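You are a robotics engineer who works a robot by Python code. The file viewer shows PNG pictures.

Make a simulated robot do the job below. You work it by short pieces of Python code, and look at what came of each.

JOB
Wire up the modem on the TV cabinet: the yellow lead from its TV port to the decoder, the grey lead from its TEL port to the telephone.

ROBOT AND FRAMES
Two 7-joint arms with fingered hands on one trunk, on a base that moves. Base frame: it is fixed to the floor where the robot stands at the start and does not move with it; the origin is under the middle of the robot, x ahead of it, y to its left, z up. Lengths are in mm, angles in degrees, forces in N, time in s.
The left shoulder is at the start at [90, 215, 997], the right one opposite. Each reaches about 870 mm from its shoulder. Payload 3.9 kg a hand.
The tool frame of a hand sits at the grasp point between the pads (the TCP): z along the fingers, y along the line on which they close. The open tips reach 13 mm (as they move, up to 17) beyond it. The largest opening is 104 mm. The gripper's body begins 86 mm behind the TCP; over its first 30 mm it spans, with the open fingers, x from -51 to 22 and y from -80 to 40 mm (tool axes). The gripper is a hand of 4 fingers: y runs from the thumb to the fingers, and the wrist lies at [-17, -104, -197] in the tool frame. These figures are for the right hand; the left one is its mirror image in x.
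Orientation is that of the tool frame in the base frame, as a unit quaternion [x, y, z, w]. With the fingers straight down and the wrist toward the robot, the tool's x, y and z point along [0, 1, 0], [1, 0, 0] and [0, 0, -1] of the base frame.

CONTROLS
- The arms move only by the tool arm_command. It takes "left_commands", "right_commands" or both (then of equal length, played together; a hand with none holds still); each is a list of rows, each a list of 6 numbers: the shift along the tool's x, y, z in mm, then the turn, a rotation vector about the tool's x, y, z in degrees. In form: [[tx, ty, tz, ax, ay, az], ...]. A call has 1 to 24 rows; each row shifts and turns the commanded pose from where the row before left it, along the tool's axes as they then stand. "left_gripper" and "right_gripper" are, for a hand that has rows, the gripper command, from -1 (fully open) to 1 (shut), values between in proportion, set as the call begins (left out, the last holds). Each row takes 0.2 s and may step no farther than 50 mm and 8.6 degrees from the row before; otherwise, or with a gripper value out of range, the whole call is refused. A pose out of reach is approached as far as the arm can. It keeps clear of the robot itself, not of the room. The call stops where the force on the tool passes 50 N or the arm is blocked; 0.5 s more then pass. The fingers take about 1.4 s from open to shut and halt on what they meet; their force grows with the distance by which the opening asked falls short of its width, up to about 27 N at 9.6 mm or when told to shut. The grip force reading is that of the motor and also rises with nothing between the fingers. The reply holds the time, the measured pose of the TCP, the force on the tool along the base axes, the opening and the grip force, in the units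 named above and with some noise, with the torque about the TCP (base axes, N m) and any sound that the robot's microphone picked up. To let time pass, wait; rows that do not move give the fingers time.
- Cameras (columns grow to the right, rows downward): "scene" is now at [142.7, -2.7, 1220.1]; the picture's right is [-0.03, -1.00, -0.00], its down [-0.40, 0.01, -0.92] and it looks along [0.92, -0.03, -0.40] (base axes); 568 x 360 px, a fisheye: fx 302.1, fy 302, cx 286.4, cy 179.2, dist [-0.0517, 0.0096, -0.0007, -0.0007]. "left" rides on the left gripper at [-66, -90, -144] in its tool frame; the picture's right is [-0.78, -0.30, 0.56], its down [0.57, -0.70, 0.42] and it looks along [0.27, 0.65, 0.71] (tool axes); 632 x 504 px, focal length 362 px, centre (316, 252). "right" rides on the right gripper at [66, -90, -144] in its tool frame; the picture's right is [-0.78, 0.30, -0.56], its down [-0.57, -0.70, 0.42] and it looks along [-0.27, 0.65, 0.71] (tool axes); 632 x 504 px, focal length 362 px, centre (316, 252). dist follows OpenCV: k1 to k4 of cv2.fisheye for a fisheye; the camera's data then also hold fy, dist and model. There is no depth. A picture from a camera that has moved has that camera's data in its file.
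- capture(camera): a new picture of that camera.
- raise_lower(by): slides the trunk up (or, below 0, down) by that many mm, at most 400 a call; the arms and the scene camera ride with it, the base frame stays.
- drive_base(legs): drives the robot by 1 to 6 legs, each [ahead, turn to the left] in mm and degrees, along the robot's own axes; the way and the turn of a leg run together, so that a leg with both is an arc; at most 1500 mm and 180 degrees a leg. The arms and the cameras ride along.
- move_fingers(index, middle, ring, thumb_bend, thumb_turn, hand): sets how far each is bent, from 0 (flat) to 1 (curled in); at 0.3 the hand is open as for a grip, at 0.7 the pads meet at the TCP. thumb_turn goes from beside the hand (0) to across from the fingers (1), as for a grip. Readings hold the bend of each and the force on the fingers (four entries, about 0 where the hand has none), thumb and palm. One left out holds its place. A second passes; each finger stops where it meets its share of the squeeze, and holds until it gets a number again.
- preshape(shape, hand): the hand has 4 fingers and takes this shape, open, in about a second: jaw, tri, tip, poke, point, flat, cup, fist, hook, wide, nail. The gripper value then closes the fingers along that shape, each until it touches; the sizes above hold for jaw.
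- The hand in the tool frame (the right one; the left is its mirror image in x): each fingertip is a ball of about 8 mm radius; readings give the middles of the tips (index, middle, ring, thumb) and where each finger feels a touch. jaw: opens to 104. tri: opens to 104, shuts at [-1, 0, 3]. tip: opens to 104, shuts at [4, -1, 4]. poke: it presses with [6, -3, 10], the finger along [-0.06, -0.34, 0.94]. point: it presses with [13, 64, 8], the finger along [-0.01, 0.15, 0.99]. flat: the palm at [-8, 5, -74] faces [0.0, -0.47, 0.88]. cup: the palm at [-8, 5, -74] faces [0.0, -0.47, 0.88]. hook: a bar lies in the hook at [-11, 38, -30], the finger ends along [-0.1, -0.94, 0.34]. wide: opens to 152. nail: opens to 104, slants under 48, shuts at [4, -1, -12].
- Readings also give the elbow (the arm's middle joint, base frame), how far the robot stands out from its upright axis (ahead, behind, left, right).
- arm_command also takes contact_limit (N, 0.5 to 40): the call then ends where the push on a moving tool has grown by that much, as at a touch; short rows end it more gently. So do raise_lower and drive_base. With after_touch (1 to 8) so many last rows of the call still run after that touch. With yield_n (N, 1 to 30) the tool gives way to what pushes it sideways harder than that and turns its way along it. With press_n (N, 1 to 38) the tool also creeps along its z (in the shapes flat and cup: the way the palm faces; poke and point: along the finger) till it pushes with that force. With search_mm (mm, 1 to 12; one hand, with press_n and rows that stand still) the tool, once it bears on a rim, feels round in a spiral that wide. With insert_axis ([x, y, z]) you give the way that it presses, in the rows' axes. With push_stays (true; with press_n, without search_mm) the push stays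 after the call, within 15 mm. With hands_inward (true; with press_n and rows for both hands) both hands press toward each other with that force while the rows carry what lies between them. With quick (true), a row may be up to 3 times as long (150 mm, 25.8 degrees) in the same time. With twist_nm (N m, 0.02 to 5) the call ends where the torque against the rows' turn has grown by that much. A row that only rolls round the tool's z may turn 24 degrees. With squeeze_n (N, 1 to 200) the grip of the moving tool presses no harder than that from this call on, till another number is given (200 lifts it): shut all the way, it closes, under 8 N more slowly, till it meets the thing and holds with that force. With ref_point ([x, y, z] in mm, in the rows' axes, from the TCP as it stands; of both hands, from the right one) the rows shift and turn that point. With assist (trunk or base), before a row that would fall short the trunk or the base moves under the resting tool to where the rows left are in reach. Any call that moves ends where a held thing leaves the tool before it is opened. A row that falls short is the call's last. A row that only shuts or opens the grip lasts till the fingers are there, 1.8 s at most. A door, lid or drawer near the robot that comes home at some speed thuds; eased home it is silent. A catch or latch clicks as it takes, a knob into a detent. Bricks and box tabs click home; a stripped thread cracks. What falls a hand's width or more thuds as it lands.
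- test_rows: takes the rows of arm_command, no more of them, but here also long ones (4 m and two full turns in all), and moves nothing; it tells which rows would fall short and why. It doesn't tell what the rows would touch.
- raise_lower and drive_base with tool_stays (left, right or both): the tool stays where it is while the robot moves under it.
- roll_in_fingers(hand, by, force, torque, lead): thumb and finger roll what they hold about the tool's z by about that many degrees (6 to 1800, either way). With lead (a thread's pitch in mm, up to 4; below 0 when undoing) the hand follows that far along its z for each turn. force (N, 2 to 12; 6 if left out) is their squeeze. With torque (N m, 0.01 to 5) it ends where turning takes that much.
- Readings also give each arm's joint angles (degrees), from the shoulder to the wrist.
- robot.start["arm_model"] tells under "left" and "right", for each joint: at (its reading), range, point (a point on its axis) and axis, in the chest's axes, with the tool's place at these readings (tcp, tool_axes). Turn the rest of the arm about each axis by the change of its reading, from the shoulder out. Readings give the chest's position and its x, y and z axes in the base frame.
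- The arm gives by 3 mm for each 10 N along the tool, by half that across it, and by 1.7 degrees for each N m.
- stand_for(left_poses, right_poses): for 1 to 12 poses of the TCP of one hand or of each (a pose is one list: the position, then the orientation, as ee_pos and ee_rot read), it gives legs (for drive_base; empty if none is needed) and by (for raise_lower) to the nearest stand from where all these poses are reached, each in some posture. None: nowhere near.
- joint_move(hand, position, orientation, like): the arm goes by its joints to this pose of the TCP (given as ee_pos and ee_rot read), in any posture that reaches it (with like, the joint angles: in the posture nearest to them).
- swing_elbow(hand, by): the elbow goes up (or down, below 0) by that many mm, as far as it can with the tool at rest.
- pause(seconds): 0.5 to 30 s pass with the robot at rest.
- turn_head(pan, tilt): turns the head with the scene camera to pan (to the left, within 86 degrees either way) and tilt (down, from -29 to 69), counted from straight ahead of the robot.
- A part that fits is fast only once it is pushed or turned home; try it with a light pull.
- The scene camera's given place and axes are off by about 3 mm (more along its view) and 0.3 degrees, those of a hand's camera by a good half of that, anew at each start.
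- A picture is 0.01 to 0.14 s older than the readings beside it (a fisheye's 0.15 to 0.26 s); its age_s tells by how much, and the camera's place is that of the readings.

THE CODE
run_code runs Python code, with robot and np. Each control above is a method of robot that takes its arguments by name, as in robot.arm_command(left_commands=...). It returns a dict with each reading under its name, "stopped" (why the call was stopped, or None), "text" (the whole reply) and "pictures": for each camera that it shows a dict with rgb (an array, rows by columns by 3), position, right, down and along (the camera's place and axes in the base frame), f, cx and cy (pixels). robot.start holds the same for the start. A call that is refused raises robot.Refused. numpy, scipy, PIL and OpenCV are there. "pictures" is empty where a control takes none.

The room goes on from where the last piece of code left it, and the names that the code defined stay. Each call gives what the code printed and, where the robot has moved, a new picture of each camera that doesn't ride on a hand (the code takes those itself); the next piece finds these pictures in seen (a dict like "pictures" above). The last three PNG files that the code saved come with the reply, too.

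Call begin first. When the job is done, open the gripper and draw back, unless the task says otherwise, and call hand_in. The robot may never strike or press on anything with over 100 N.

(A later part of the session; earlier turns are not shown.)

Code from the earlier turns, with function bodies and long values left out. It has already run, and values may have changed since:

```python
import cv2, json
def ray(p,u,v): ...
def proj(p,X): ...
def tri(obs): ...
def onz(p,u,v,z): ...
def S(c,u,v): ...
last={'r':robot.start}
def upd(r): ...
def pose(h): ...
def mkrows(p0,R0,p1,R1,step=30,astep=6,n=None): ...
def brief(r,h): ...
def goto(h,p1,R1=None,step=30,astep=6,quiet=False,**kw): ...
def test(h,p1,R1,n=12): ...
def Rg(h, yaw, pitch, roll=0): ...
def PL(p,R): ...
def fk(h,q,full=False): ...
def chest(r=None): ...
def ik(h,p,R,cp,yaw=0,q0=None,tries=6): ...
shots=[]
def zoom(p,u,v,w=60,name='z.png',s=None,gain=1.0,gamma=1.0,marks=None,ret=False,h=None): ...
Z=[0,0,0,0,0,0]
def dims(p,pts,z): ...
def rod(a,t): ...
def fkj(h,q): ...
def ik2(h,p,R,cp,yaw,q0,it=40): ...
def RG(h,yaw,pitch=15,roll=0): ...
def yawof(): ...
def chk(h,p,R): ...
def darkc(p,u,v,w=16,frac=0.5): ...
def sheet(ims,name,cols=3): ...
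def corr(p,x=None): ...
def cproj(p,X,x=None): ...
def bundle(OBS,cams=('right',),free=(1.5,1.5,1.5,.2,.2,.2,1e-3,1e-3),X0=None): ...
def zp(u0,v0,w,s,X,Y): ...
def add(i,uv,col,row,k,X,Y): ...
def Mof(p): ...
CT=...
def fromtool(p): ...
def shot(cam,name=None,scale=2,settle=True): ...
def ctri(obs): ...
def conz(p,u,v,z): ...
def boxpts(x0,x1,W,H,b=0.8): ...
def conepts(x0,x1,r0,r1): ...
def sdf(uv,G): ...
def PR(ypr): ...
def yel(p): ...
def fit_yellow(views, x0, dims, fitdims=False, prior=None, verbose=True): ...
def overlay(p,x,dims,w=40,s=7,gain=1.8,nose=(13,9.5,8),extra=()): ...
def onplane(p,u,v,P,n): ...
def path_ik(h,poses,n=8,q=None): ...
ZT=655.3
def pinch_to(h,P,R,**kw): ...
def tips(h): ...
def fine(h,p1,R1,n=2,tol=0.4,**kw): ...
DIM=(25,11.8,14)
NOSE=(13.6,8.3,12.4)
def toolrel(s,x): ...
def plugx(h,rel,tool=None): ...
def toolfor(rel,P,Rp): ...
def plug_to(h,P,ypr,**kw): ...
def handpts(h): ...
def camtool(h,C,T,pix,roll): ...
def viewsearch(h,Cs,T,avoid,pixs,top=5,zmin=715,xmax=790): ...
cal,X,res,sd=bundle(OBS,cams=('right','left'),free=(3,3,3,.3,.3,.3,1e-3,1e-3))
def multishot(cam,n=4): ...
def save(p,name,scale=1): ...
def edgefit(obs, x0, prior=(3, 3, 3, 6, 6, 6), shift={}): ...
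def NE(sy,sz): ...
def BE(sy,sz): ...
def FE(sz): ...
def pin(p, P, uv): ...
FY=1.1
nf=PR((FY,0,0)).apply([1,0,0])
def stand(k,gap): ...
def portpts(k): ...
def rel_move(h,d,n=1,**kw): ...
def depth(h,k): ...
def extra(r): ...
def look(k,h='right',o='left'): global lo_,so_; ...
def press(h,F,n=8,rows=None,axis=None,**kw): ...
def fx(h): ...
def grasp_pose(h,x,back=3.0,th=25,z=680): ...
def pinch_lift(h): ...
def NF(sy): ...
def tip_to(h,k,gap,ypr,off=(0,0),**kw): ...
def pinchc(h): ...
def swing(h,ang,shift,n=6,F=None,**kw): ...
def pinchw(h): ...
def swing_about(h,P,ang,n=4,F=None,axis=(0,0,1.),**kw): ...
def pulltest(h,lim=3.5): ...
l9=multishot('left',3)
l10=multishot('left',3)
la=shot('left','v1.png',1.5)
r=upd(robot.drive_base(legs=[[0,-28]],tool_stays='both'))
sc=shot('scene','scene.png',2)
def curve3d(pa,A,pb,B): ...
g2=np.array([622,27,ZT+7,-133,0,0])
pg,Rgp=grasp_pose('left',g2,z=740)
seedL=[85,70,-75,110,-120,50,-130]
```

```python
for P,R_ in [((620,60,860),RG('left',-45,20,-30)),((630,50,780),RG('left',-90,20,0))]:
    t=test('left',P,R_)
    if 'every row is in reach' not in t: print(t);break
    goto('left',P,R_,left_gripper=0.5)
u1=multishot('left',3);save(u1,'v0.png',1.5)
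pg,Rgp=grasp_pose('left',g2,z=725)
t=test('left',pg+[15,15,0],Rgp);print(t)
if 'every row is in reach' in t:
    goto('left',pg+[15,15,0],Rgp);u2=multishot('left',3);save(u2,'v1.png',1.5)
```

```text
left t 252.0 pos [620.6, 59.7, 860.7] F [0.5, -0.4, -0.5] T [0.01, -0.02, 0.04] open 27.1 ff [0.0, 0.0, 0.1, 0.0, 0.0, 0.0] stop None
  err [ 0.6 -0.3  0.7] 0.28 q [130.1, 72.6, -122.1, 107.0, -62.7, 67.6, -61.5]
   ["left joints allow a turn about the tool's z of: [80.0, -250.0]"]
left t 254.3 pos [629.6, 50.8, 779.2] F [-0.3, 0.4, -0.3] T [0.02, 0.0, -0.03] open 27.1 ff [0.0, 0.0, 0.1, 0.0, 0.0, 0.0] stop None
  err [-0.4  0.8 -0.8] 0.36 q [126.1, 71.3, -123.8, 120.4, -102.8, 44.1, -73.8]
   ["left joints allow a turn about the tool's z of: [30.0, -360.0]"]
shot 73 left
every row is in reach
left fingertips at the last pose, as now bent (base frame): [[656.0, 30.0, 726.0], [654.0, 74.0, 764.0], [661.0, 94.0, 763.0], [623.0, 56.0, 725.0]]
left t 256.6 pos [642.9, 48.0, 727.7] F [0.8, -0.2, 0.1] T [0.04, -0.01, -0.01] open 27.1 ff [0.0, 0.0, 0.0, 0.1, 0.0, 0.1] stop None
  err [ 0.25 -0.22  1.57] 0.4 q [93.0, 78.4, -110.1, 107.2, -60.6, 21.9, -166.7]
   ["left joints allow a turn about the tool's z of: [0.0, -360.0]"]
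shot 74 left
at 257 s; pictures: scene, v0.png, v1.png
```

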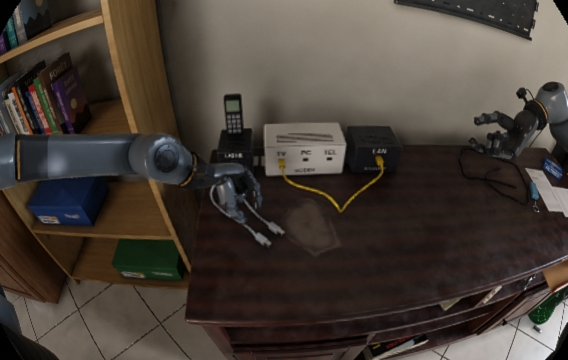

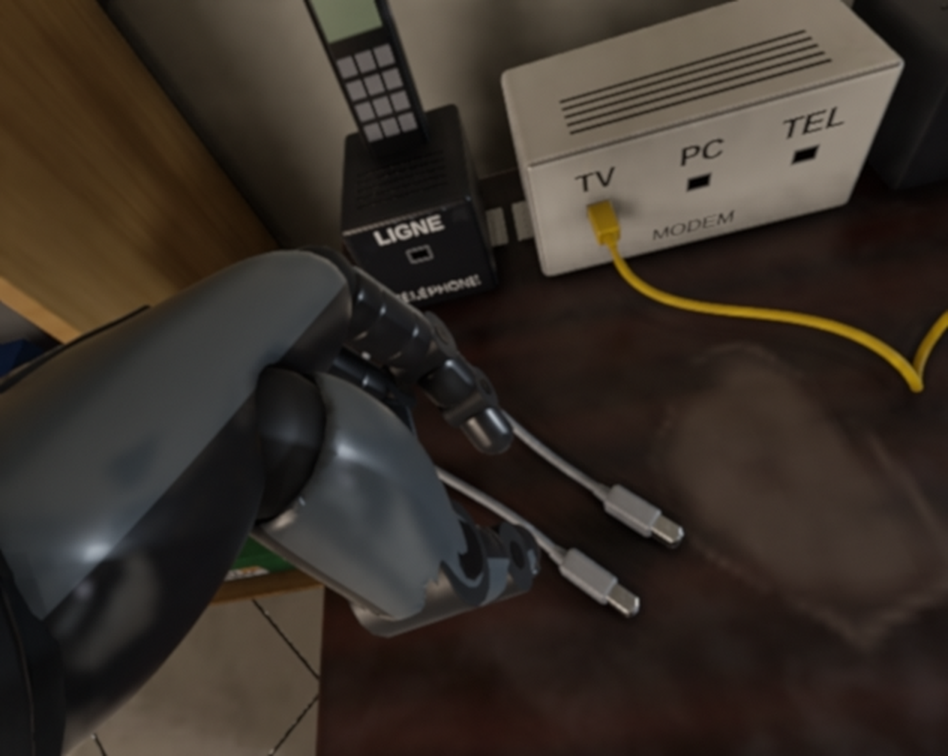

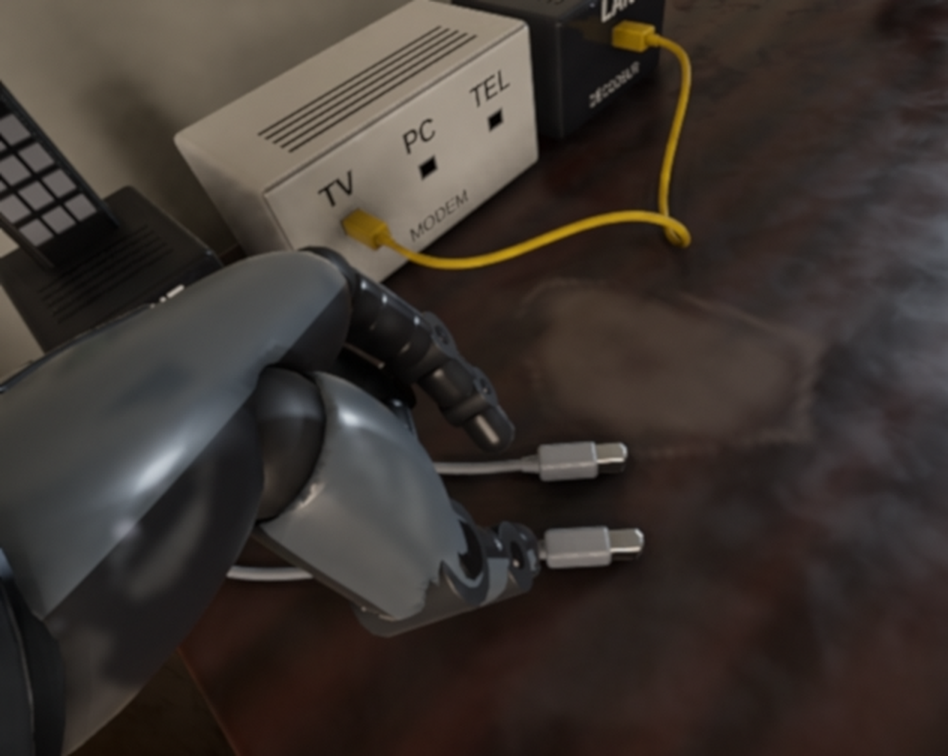

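```python
def gry(p): return p['rgb'].astype(float).mean(2)
def plug_from_top(p,front,back):
    F_=conz(p,*front,ZT+14);B_=conz(p,*back,ZT+14);d=F_-B_
    print('len',np.linalg.norm(d).round(1));return np.r_[(F_+B_)[:2]/2,ZT+7,np.degrees(np.arctan2(d[1],d[0])),0,0]
sheet([zoom(u2,392,364,42,s=9,gain=1.5,ret=True),zoom(u1,398,388,42,s=9,gain=1.5,ret=True)],'z1.png',2)
r=upd(robot.swing_elbow(hand='left',by=-80));print(r['left_joint angles'],r['left_elbow'],r['left_ee_pos']);extra(r)
```

```text
[62.3, 77.7, -70.7, 106.0, -80.3, 37.2, -156.4] [396.0, 442.2, 968.3] [642.6, 48.0, 727.5]
[]
at 259 s; pictures: scene, z1.png
```

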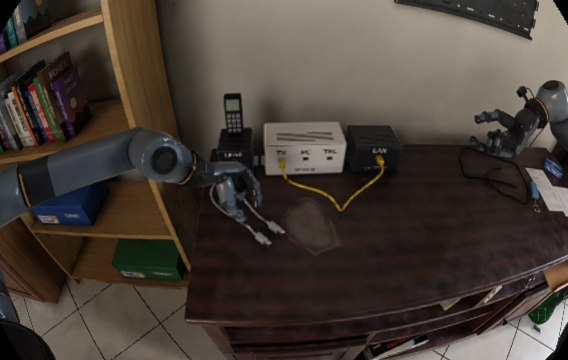

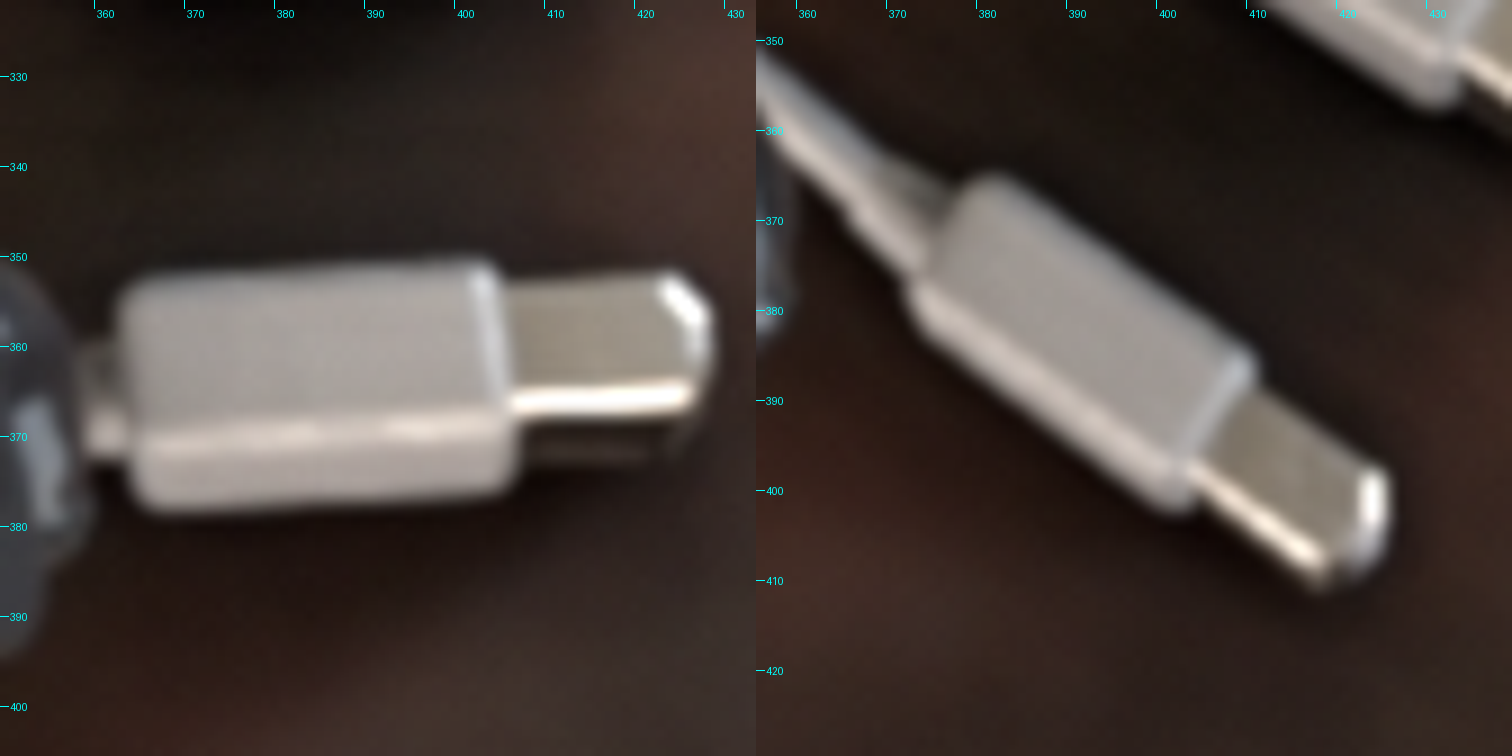

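```python
ga=plug_from_top(u2,(405.3,359.5),(362.8,361.8));gb=plug_from_top(u1,(407,391.5),(375.5,371));print(ga,gb)
g2=ga.copy();g2[3]=(ga[3]+gb[3])/2
pg,Rgp=grasp_pose('left',g2,z=684)
goto('left',pg+[0,0,20],Rgp,step=10);goto('left',pg,Rgp,step=8,contact_limit=4)
u3=multishot('left',3);print(tips('left')[[0,3]],last['r']['left_fingertips'])
overlay(u3,g2,DIM,w=60,s=8,gain=1.6,nose=NOSE,extra=list(tips('left'))).save('z1.png')
```

```text
len 25.7
len 25.8
[ 621.52   25.65  662.3  -134.      0.      0.  ] [ 622.71   24.81  662.3  -130.84    0.      0.  ]
left t 259.9 pos [627.8, 31.7, 704.7] F [-0.1, 0.3, 0.2] T [-0.04, 0.01, -0.01] open 27.1 ff [0.1, 0.0, 0.0, 0.0, 0.1, 0.1] stop None
  err [ 0.7  -0.23 -0.43] 0.36 q [62.7, 75.6, -73.1, 108.2, -88.2, 35.1, -148.0]
   ["left joints allow a turn about the tool's z of: [10.0, -340.0]"]
left t 261.0 pos [627.7, 31.9, 683.9] F [-0.6, -0.1, 0.3] T [0.0, 0.03, 0.0] open 27.1 ff [0.0, 0.0, 0.0, 0.1, 0.1, 0.0] stop None
  err [ 0.6  -0.03 -1.23] 0.36 q [60.9, 74.3, -73.9, 106.8, -88.9, 33.6, -148.9]
   ["left joints allow a turn about the tool's z of: [10.0, -340.0]"]
shot 75 left
[[640.63  15.43 682.64]
 [606.46  40.24 682.53]] [[-8.2, 18.8, 4.0], [10.8, -3.7, -45.7], [29.8, -7.1, -54.1], [0.1, -22.6, 3.4]]
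at 262 s; pictures: scene, z1.png
```

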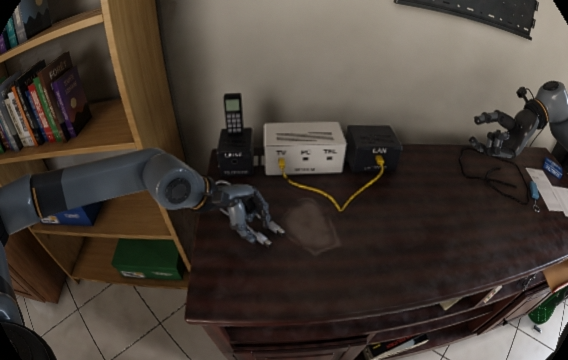

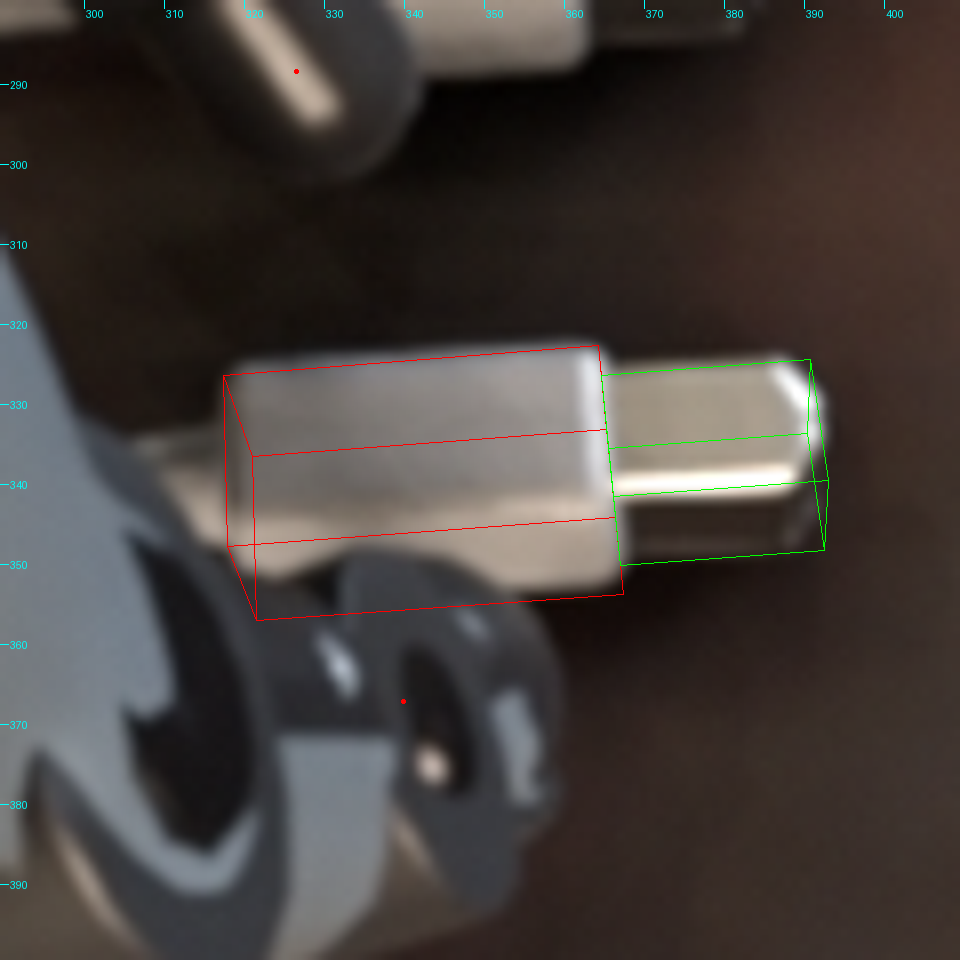

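```python
g2[:2]+=[0.3,-0.5]
pg,Rgp=grasp_pose('left',g2,z=673)
goto('left',pg,Rgp,step=4,contact_limit=3)
p,_=pose('left')
r=goto('left',[pg[0],pg[1],p[2]-12],step=1.5,contact_limit=2.0);print(r.get('left_touch'),r['left_finger forces']);print(tips('left')[[0,3]])
u4=shot('left')
overlay(u4,g2,DIM,w=60,s=8,gain=1.6,nose=NOSE,extra=list(tips('left'))).save('z1.png')
```

```text
left t 262.5 pos [627.9, 29.8, 674.6] F [0.4, -0.1, 0.0] T [0.01, 0.05, 0.01] open 27.1 ff [0.0, 0.1, 0.0, 0.0, 0.0, 0.0] stop None
  err [ 0.5  -1.63  0.47] 0.31 q [60.2, 73.6, -74.5, 106.6, -90.7, 32.3, -148.3]
   ["left joints allow a turn about the tool's z of: [10.0, -340.0]"]
left t 264.5 pos [627.2, 32.3, 667.2] F [-0.4, -0.2, 0.8] T [0.02, 0.04, -0.02] open 27.2 ff [0.0, 0.0, 0.0, 0.0, 0.9, 0.0] stop stopped in row 7 (left hand): the force on the tool changed by as much as was asked; the commanded pose now lies on the row's line, as far along as the tool got
  err [-0.2   0.87  4.6 ] 0.16 q [59.6, 73.2, -74.7, 106.1, -91.1, 31.8, -148.6]
   ["left joints allow a turn about the tool's z of: [0.0, -340.0]", "stopped in row 7 (left hand): the force on the tool changed by as much as was asked; the commanded pose now lies on the row's line, as far along as the tool got"]
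[None, None, None, [6.6, -24.4, 12.4]] [0.0, 0.0, 0.0, 0.0, 0.9, 0.0]
[[640.26  16.04 665.83]
 [606.06  40.81 665.48]]
shot 76 left
at 265 s; pictures: scene, z1.png
```

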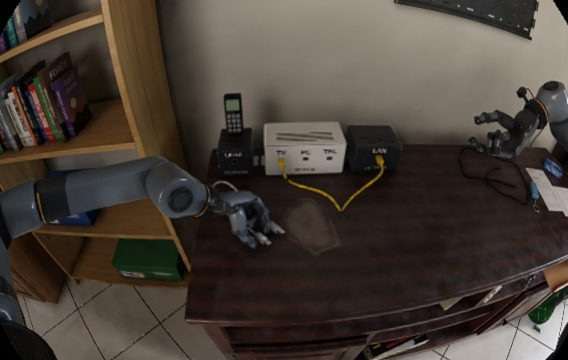

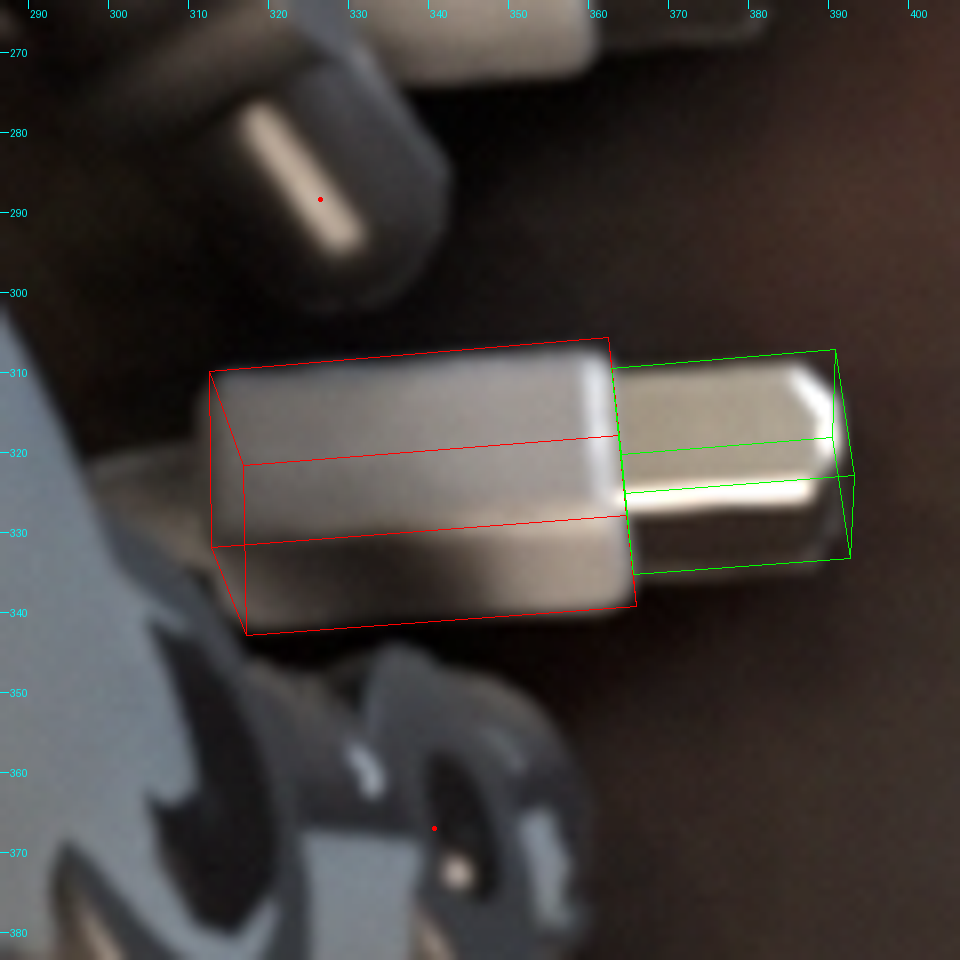

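```python
u5,u6=pinch_lift('left')
sheet([overlay(s,g2,DIM,w=55,s=7,gain=1.6,nose=NOSE) for s in (u5,)]+[zoom(u6,345,322,55,s=7,gain=1.6,ret=True)],'z1.png',2)
```

```text
left t 267.7 pos [626.5, 32.4, 667.8] F [0.1, -0.6, 2.1] T [-0.04, 0.0, 0.0] open 8.3 ff [10.5, 0.0, 0.1, 0.0, 13.0, 0.0] stop None
left t 269.0 pos [626.2, 32.0, 667.8] F [-0.6, 0.0, 2.6] T [-0.02, 0.04, 0.0] open 7.0 ff [20.7, 0.1, 0.0, 0.0, 23.1, 0.0] stop None
[[-5.4, 5.8, 3.4], None, None, [0.5, -6.5, 3.2]] [[-7.5, 9.7, 4.1], [10.9, -2.1, -56.2], [29.9, -4.2, -65.0], [1.6, -10.2, 2.5]]
shot 77 left
left t 270.7 pos [626.7, 32.4, 692.9] F [0.4, -0.6, -0.1] T [0.02, 0.04, 0.0] open 7.8 ff [10.0, 0.0, 0.0, 0.0, 9.8, 0.1] stop None
[]
shot 78 left
at 271 s; pictures: scene, z1.png
```

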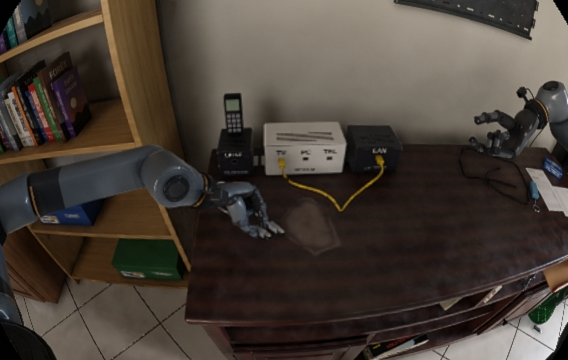

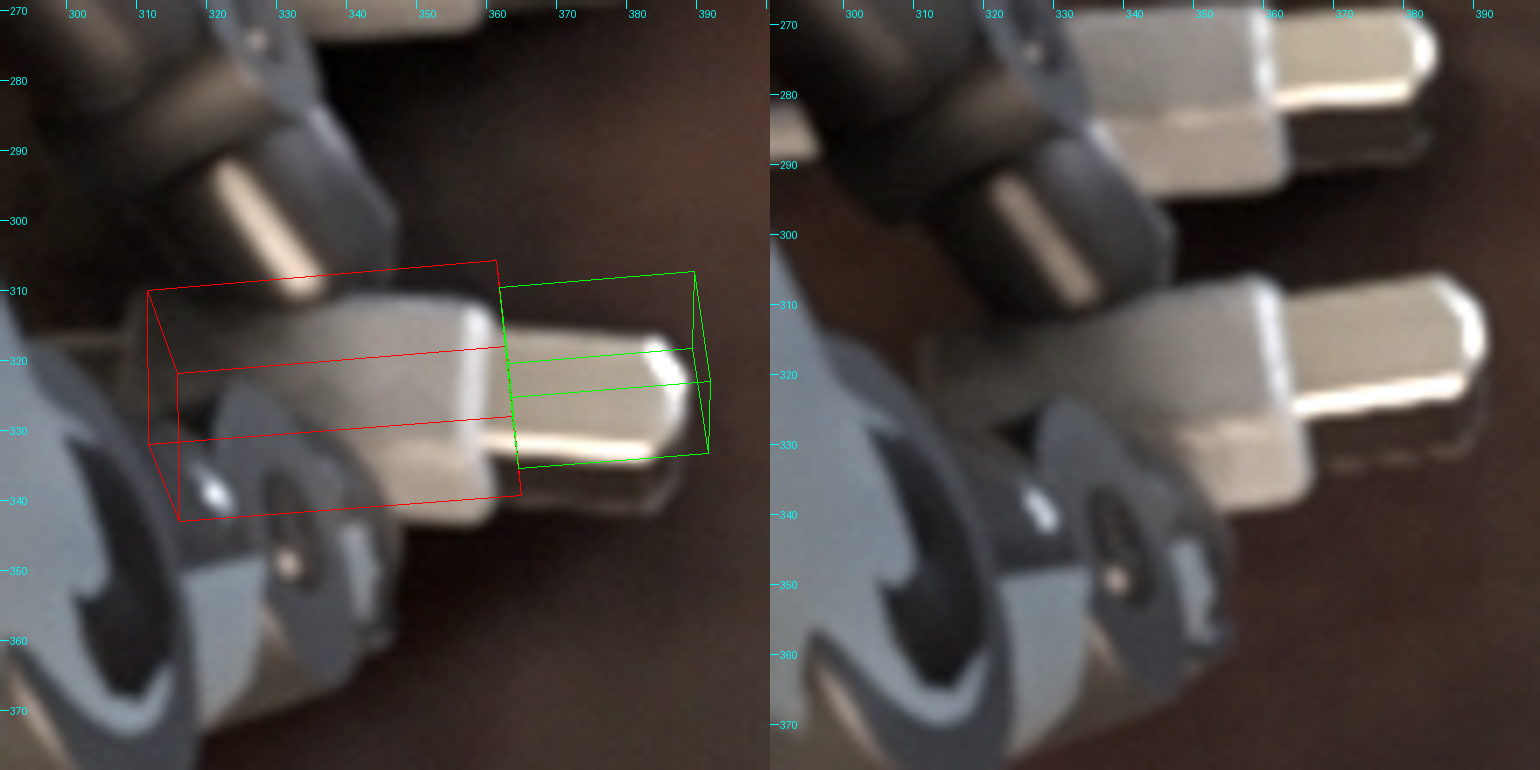

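```python
x=g2.copy();x[3]+=2;rel=toolrel(u4,x);print(rel[0])
def carry(h,wps,step=12):
    ims=[]
    for P,ypr in wps:
        t=test(h,*toolfor(rel,P,PR(ypr)))
        if 'every row is in reach' not in t: print(t);break
        r=goto(h,*toolfor(rel,P,PR(ypr)),step=step,astep=5,quiet=True);brief(r,h)
        s_=shot('scene');ims.append(zoom(s_,280,205,130,s=3,h=95,gain=1.4,ret=True))
        if r['stopped']: break
    if ims: sheet(ims,'z2.png',2)
carry('left',[((595,-10,700),(-115,0,0)),((585,-60,715),(-80,0,0)),((610,-105,735),(-45,0,-15))])
u7=shot('left','v0.png',1.5)
```

```text
[-5.48 -0.88  8.65]
left t 272.5 pos [598.1, -1.2, 705.0] F [-0.3, -0.7, -0.3] T [0.02, 0.02, 0.02] open 8.2 ff [9.6, 0.0, 0.1, 0.0, 9.6, 0.0] stop None
shot 79 scene
left t 274.5 pos [581.6, -52.6, 720.9] F [0.3, -0.7, -0.2] T [0.0, 0.01, 0.03] open 7.3 ff [9.3, 0.0, 0.0, 0.1, 9.4, 0.0] stop None
shot 80 scene
left t 276.7 pos [603.0, -98.0, 740.3] F [0.1, 0.2, 0.7] T [-0.01, -0.01, -0.04] open 8.2 ff [9.5, 0.0, 0.1, 0.0, 9.5, 0.0] stop None
shot 81 scene
shot 82 left
at 277 s; pictures: scene, z2.png, v0.png
```

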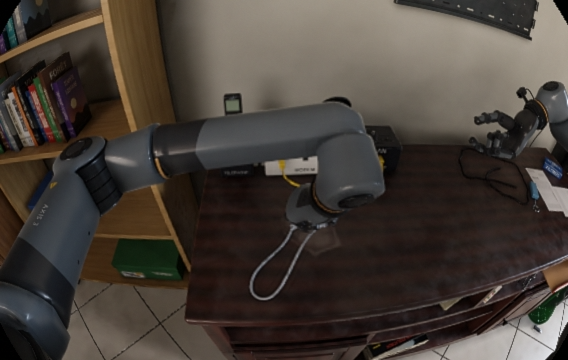

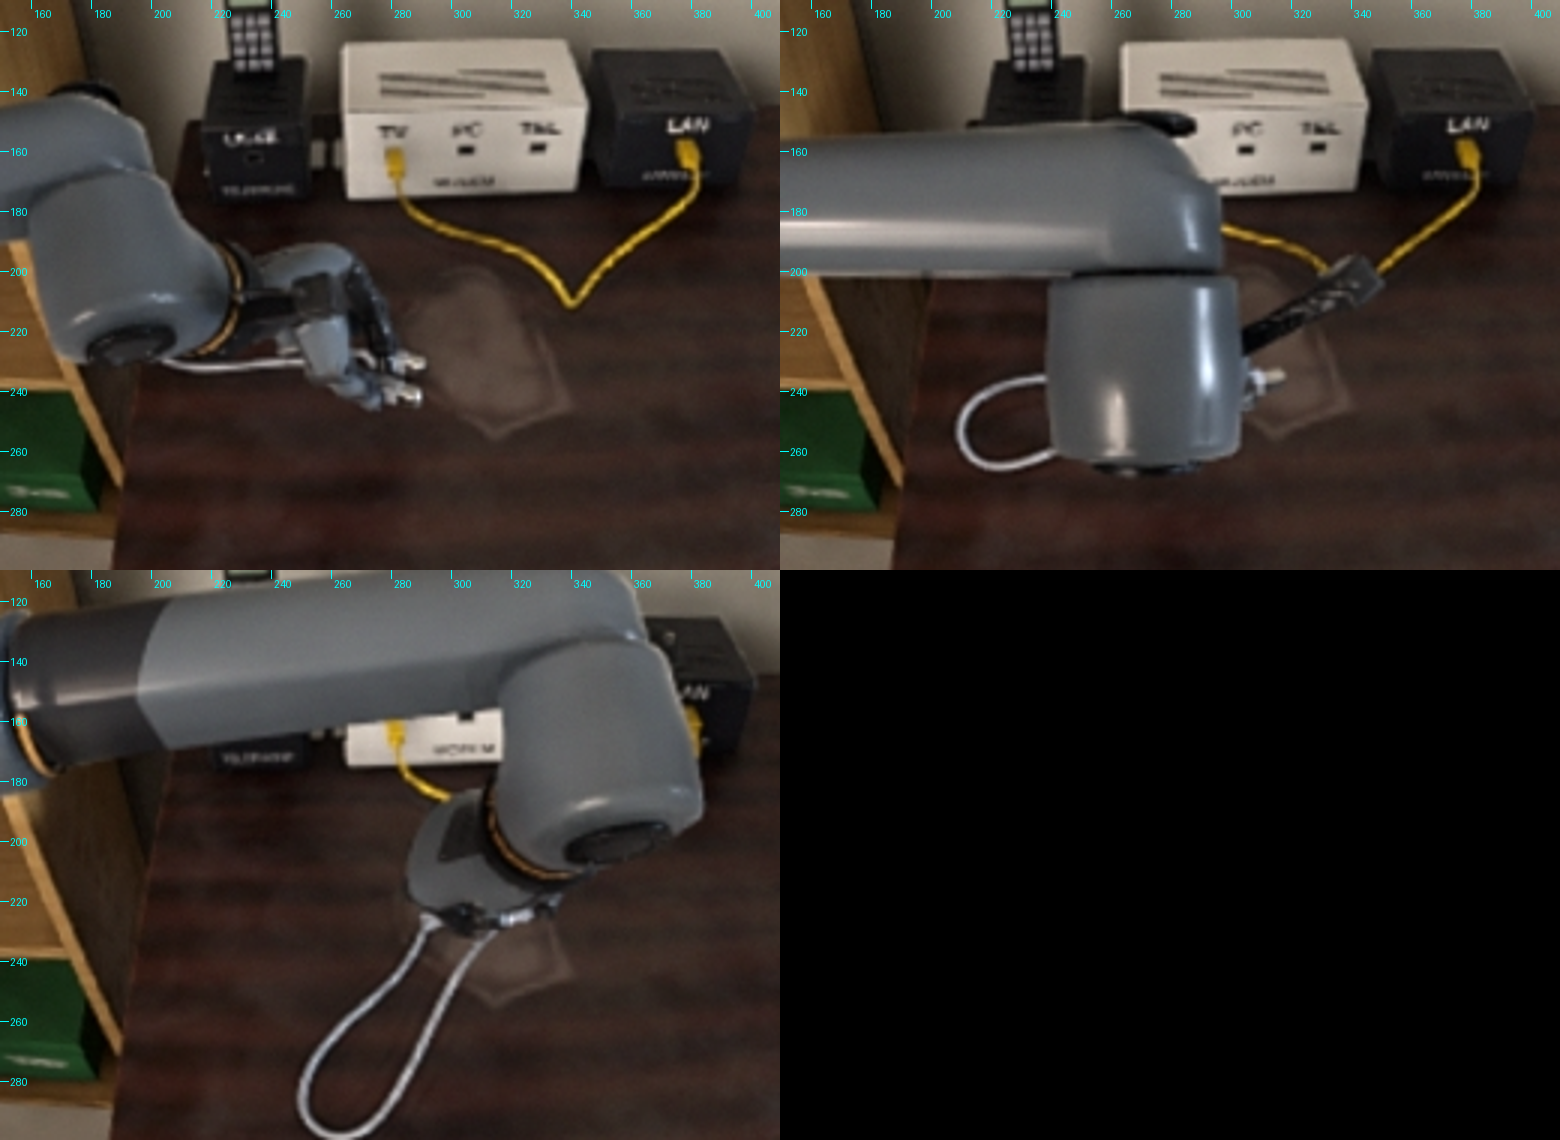

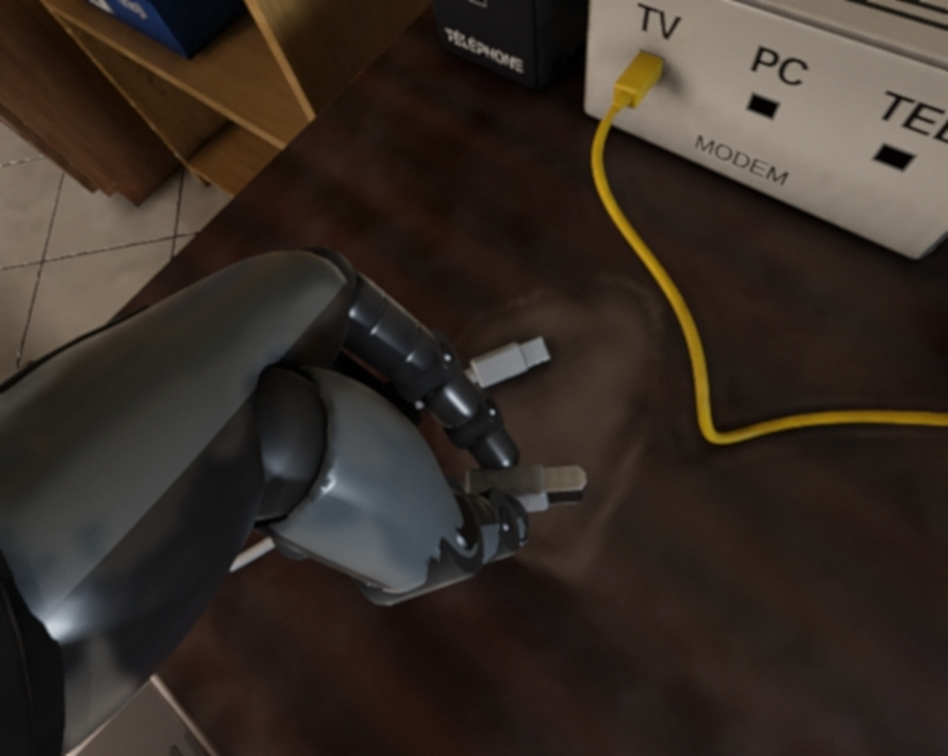

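```python
s_=shots[81];print(ctri([(u7,316,251),(s_,294,224)]),conz(u7,332,246,ZT+6))
carry('left',[((630,-30,725),(-15,0,0)),((660,50,710),(5,0,0)),((700,100,700),(10,0,0))])
u7=shot('left','v0.png',1.5)
```

```text
(array([648.15, -44.26, 680.55]), array([6.53, 6.53])) [658.89 -50.45 661.3 ]
left t 279.2 pos [622.7, -28.6, 730.6] F [-0.7, -0.3, -1.0] T [0.03, -0.01, -0.04] open 6.6 ff [9.1, 0.0, 0.1, 0.0, 9.1, 0.0] stop None
shot 83 scene
left t 281.1 pos [651.6, 48.0, 715.3] F [-0.5, -0.6, -0.4] T [-0.02, -0.01, 0.0] open 6.5 ff [9.0, 0.0, 0.1, 0.1, 9.1, 0.0] stop None
shot 84 scene
left t 282.7 pos [691.1, 97.7, 706.2] F [-0.5, -0.3, -0.2] T [-0.02, 0.0, 0.03] open 6.5 ff [9.0, 0.0, 0.1, 0.1, 8.9, 0.1] stop None
shot 85 scene
shot 86 left
at 283 s; pictures: scene, z2.png, v0.png
```

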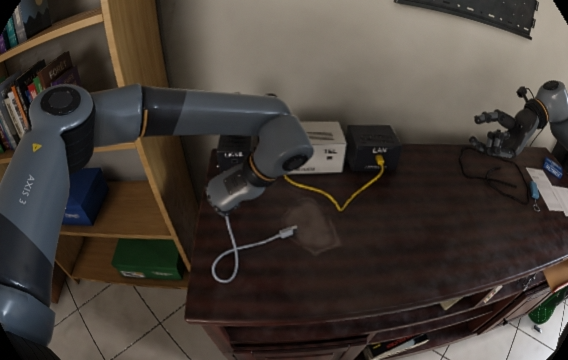

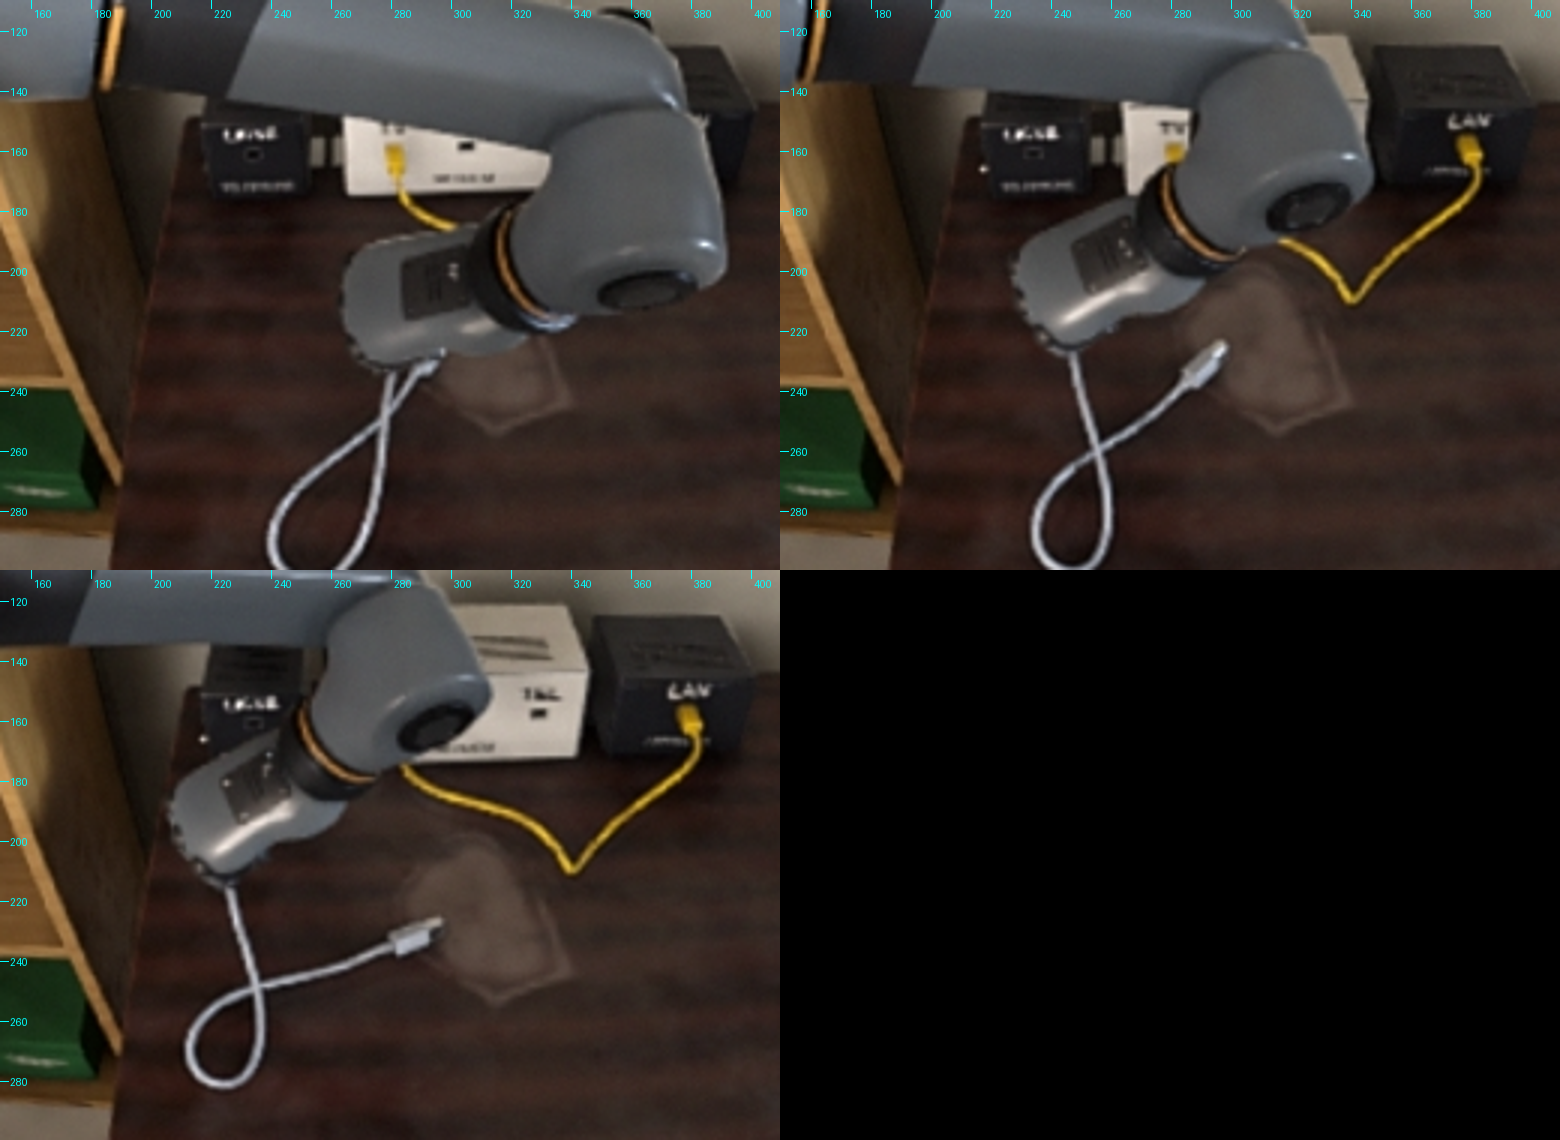

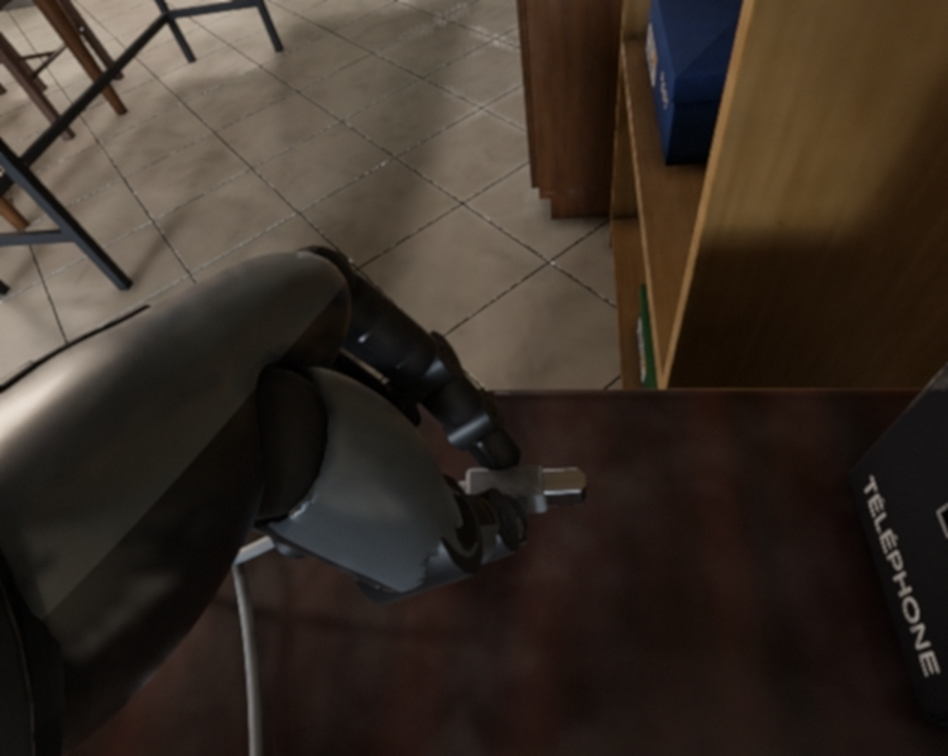

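```python
def az(p,pts):
    L=[]
    for u,v in pts:
        o,d=ray(corr(p),u,v);L.append((o[:2],d[:2]/np.linalg.norm(d[:2])))
    return L
L=az(u7,[(747/1.5,5/1.5),(670/1.5,385/1.5)])+az(shots[5],[(5/2,102/2),(345/2,335/2)])+az(shots[82],[(255/1.5,2/1.5),(314/1.5,116/1.5)])
A=np.zeros((2,2));b_=np.zeros(2)
for o,d in L: M=np.eye(2)-np.outer(d,d);A+=M;b_+=M@o
E=np.linalg.solve(A,b_);print('panel edge',E,[round(float(np.cross(np.r_[d,0],np.r_[E-o,0])[2]),1) for o,d in L])
print('LIGNE',X['LIGNE'])
for gap in (30,-16):
    p,R=toolfor(rel,stand('LIGNE',gap),PR((FY,0,-90)))
    e,q,m,pt=ik2('left',p,R,chest()[0],yawof(),[61,60,-69,80,-40,40,-60]);print(gap,e,q.round(),'elbow',pt[3].round(),'wrist',pt[5].round(),pt[6].round(),'cam',(p+R.apply(CT['left'][0])).round(),np.linalg.norm(pt[5][:2]-E).round())
zoom(u7,350,322,50,s=9,gain=1.6,name='z1.png')
```

```text
panel edge [795.84 313.83] [-3.0, 5.6, -1.4, 1.8, -1.8, -1.0]
LIGNE [822.7   92.57 707.24]
30 1.302446348448666e-13 [ 47.  70. -65.  83. -42.  44. -61.] elbow [393. 438. 903.] wrist [685. 273. 824.] [695. 231. 790.] cam [775. 261. 786.] 118.0
-16 4.661506939912876e-13 [ 53.  63. -69.  70. -39.  49. -64.] elbow [423. 410. 897.] wrist [731. 274. 824.] [741. 232. 790.] cam [821. 262. 786.] 76.0
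at 283 s; pictures: z1.png
```

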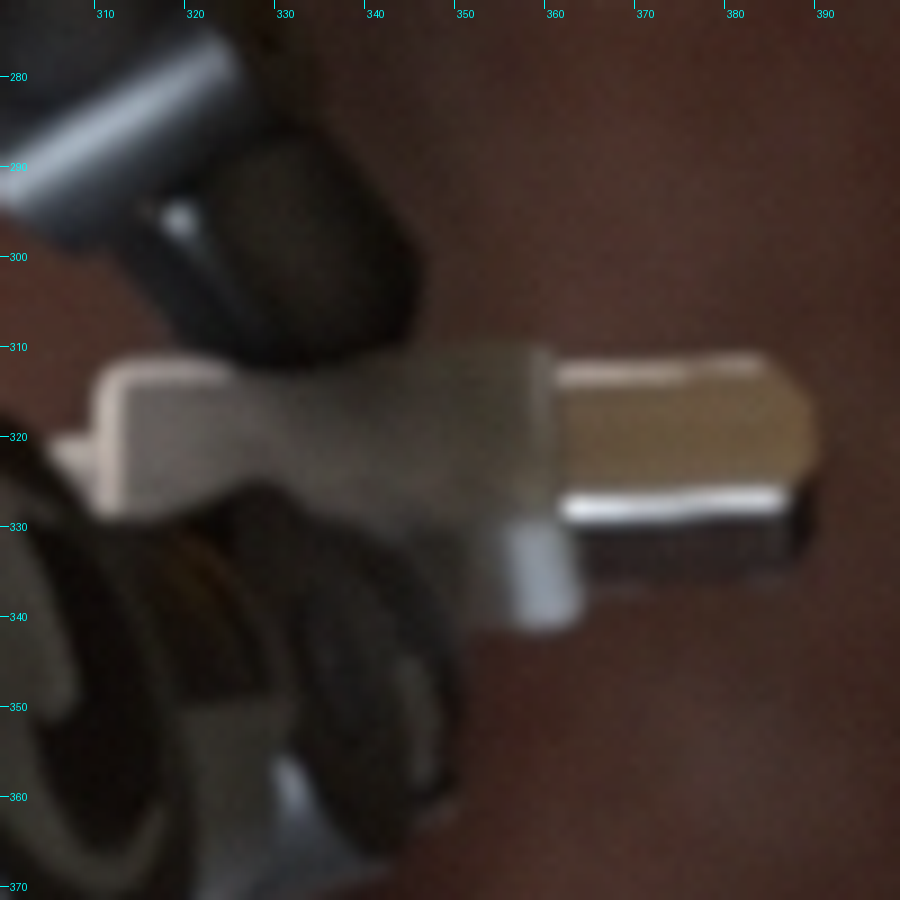

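```python
def wristclear(q,yaw=None):
    P,Q,J,pt=fkj('left',q);cp,C=chest();ax=(J[3:].T/200*180/np.pi)@C.T;pt=pt@C.T+cp
    a6=ax[5];u=np.cross(a6,[0,0,1.]);u/=np.linalg.norm(u);v=np.cross(a6,u)
    W=np.array([pt[5]+a6*s_+46*(np.cos(t)*u+np.sin(t)*v) for s_ in (-75,0,75) for t in np.linspace(0,6.28,24)])
    d=np.hypot(np.maximum(E[0]-W[:,0],0),np.maximum(E[1]-W[:,1],0)).min()
    return round(d),a6.round(2),pt[3].round()
p,R=toolfor(rel,stand('LIGNE',-16),PR((FY,0,-90)))
def ik3(h,p,R,q0):
    cp,C=chest();pl=C.T@(p-cp);Rl=C.T@R.as_matrix();q=np.array(q0,float)
    for k in range(40):
        P,Q,J,pt=fkj(h,q);e=np.r_[pl-P,200*cv2.Rodrigues(Rl@Q.T)[0].ravel()];dq=J.T@np.linalg.solve(J@J.T+0.02*np.eye(6),e);q+=dq*min(1,15/np.abs(dq).max())
    return q
for s in ([53,63,-69,70,-39,49,-64],[65,66,-95,70,-10,45,-80],[75,66,-110,70,10,45,-90]):
    q=ik3('left',p,R,s);print(q.round(),wristclear(q))
print(last['r']['left_joint angles'])
```

```text
[ 53.  63. -69.  70. -39.  49. -64.] (23, array([-0.05,  0.63, -0.78]), array([423., 410., 897.]))
[ 69.  67. -96.  75. -14.  42. -77.] (31, array([-0.26,  0.57, -0.78]), array([437., 406., 951.]))
[  80.   66. -114.   79.    2.   39.  -87.] (31, array([-0.43,  0.51, -0.75]), array([447., 395., 985.]))
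[96.4, 39.5, -101.3, 80.0, -96.1, 101.4, 6.0]
at 283 s; pictures: none, as the robot has not moved
```

```python
x=plugx('left',rel);x[3]-=3;rel=toolrel(u7,x)
carry('left',[((705,95,725),(4,0,-45)),((725,92,720),(1,0,-90)),((748,91,710),(1,0,-90))])
print(last['r']['left_joint angles'],wristclear(last['r']['left_joint angles']))
u8=multishot('left',3);save(u8,'v0.png',1.5)
av=[(np.array([x,-y+70,z]),30) for x in (720,760,800) for y,z in ((-25,705),(-70,720),(-120,750))]
mir=lambda u,v:(632-u,v)
o=viewsearch('right',[(660,-100,830),(690,-100,845),(640,-70,830),(680,-80,800)],(790,92,707),av,[mir(480,150),mir(400,90),mir(330,90)],top=8,zmin=750)
```

```text
left t 285.4 pos [697.7, 96.8, 730.2] F [-0.3, 0.6, -0.7] T [0.02, -0.01, 0.01] open 7.2 ff [9.3, 0.0, 0.0, 0.1, 9.2, 0.1] stop None
shot 87 scene
left t 288.0 pos [716.4, 98.5, 720.9] F [0.2, 0.0, -0.7] T [0.02, 0.02, 0.0] open 8.6 ff [9.6, 0.0, 0.0, 0.1, 9.5, 0.0] stop None
shot 88 scene
left t 289.0 pos [739.4, 95.6, 710.7] F [-0.2, 0.1, -0.5] T [0.01, 0.0, 0.0] open 8.6 ff [9.6, 0.1, 0.1, 0.0, 9.4, 0.0] stop None
shot 89 scene
[51.8, 73.5, -73.8, 88.0, -36.3, 42.0, -61.0] (80, array([-0.03,  0.64, -0.77]), array([392., 444., 930.]))
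shot 90 left
49 (680, -80, 800) (302, 90) -180 [773.  73. 835.] [ 44.  27. -60.  95. -14. -19. -78.] 29 elbow [ 383. -329.  785.] wrist [591. -56. 836.]
47 (690, -100, 845) (152, 150) -160 [740.  75. 847.] [ 81.  49. -90.  97. -11.   8. -24.] 62 elbow [ 429. -382.  973.] wrist [ 624. -101.  919.]
47 (680, -80, 800) (152, 150) -140 [776.  71. 833.] [ 65.  41. -74.  97.   9.  -6. -38.] 53 elbow [ 423. -369.  891.] wrist [629. -88. 885.]
46 (680, -80, 800) (232, 90) -160 [780.  67. 839.] [ 52.  33. -63.  98.  -1. -17. -61.] 45 elbow [ 402. -348.  823.] wrist [605. -69. 864.]
45 (690, -100, 845) (302, 90) 140 [705.  81. 831.] [  52.   43.  -70.   99.  -17.    4. -100.] 55 elbow [ 388. -391.  845.] wrist [ 592. -112.  833.]
45 (690, -100, 845) (152, 150) -180 [708.  81. 831.] [ 77.  51. -89.  99. -19.  12. -38.] 46 elbow [ 422. -392.  960.] wrist [ 608. -106.  900.]
45 (680, -80, 800) (232, 90) -180 [747.  86. 835.] [ 48.  33. -64.  99.  -6. -10. -79.] 33 elbow [ 388. -353.  808.] wrist [589. -72. 840.]
45 (680, -80, 800) (152, 150) -160 [745.  88. 827.] [ 64.  42. -77.  99.   1.  -3. -50.] 37 elbow [ 419. -374.  888.] wrist [609. -84. 869.]
at 290 s; pictures: scene, z2.png, v0.png
```

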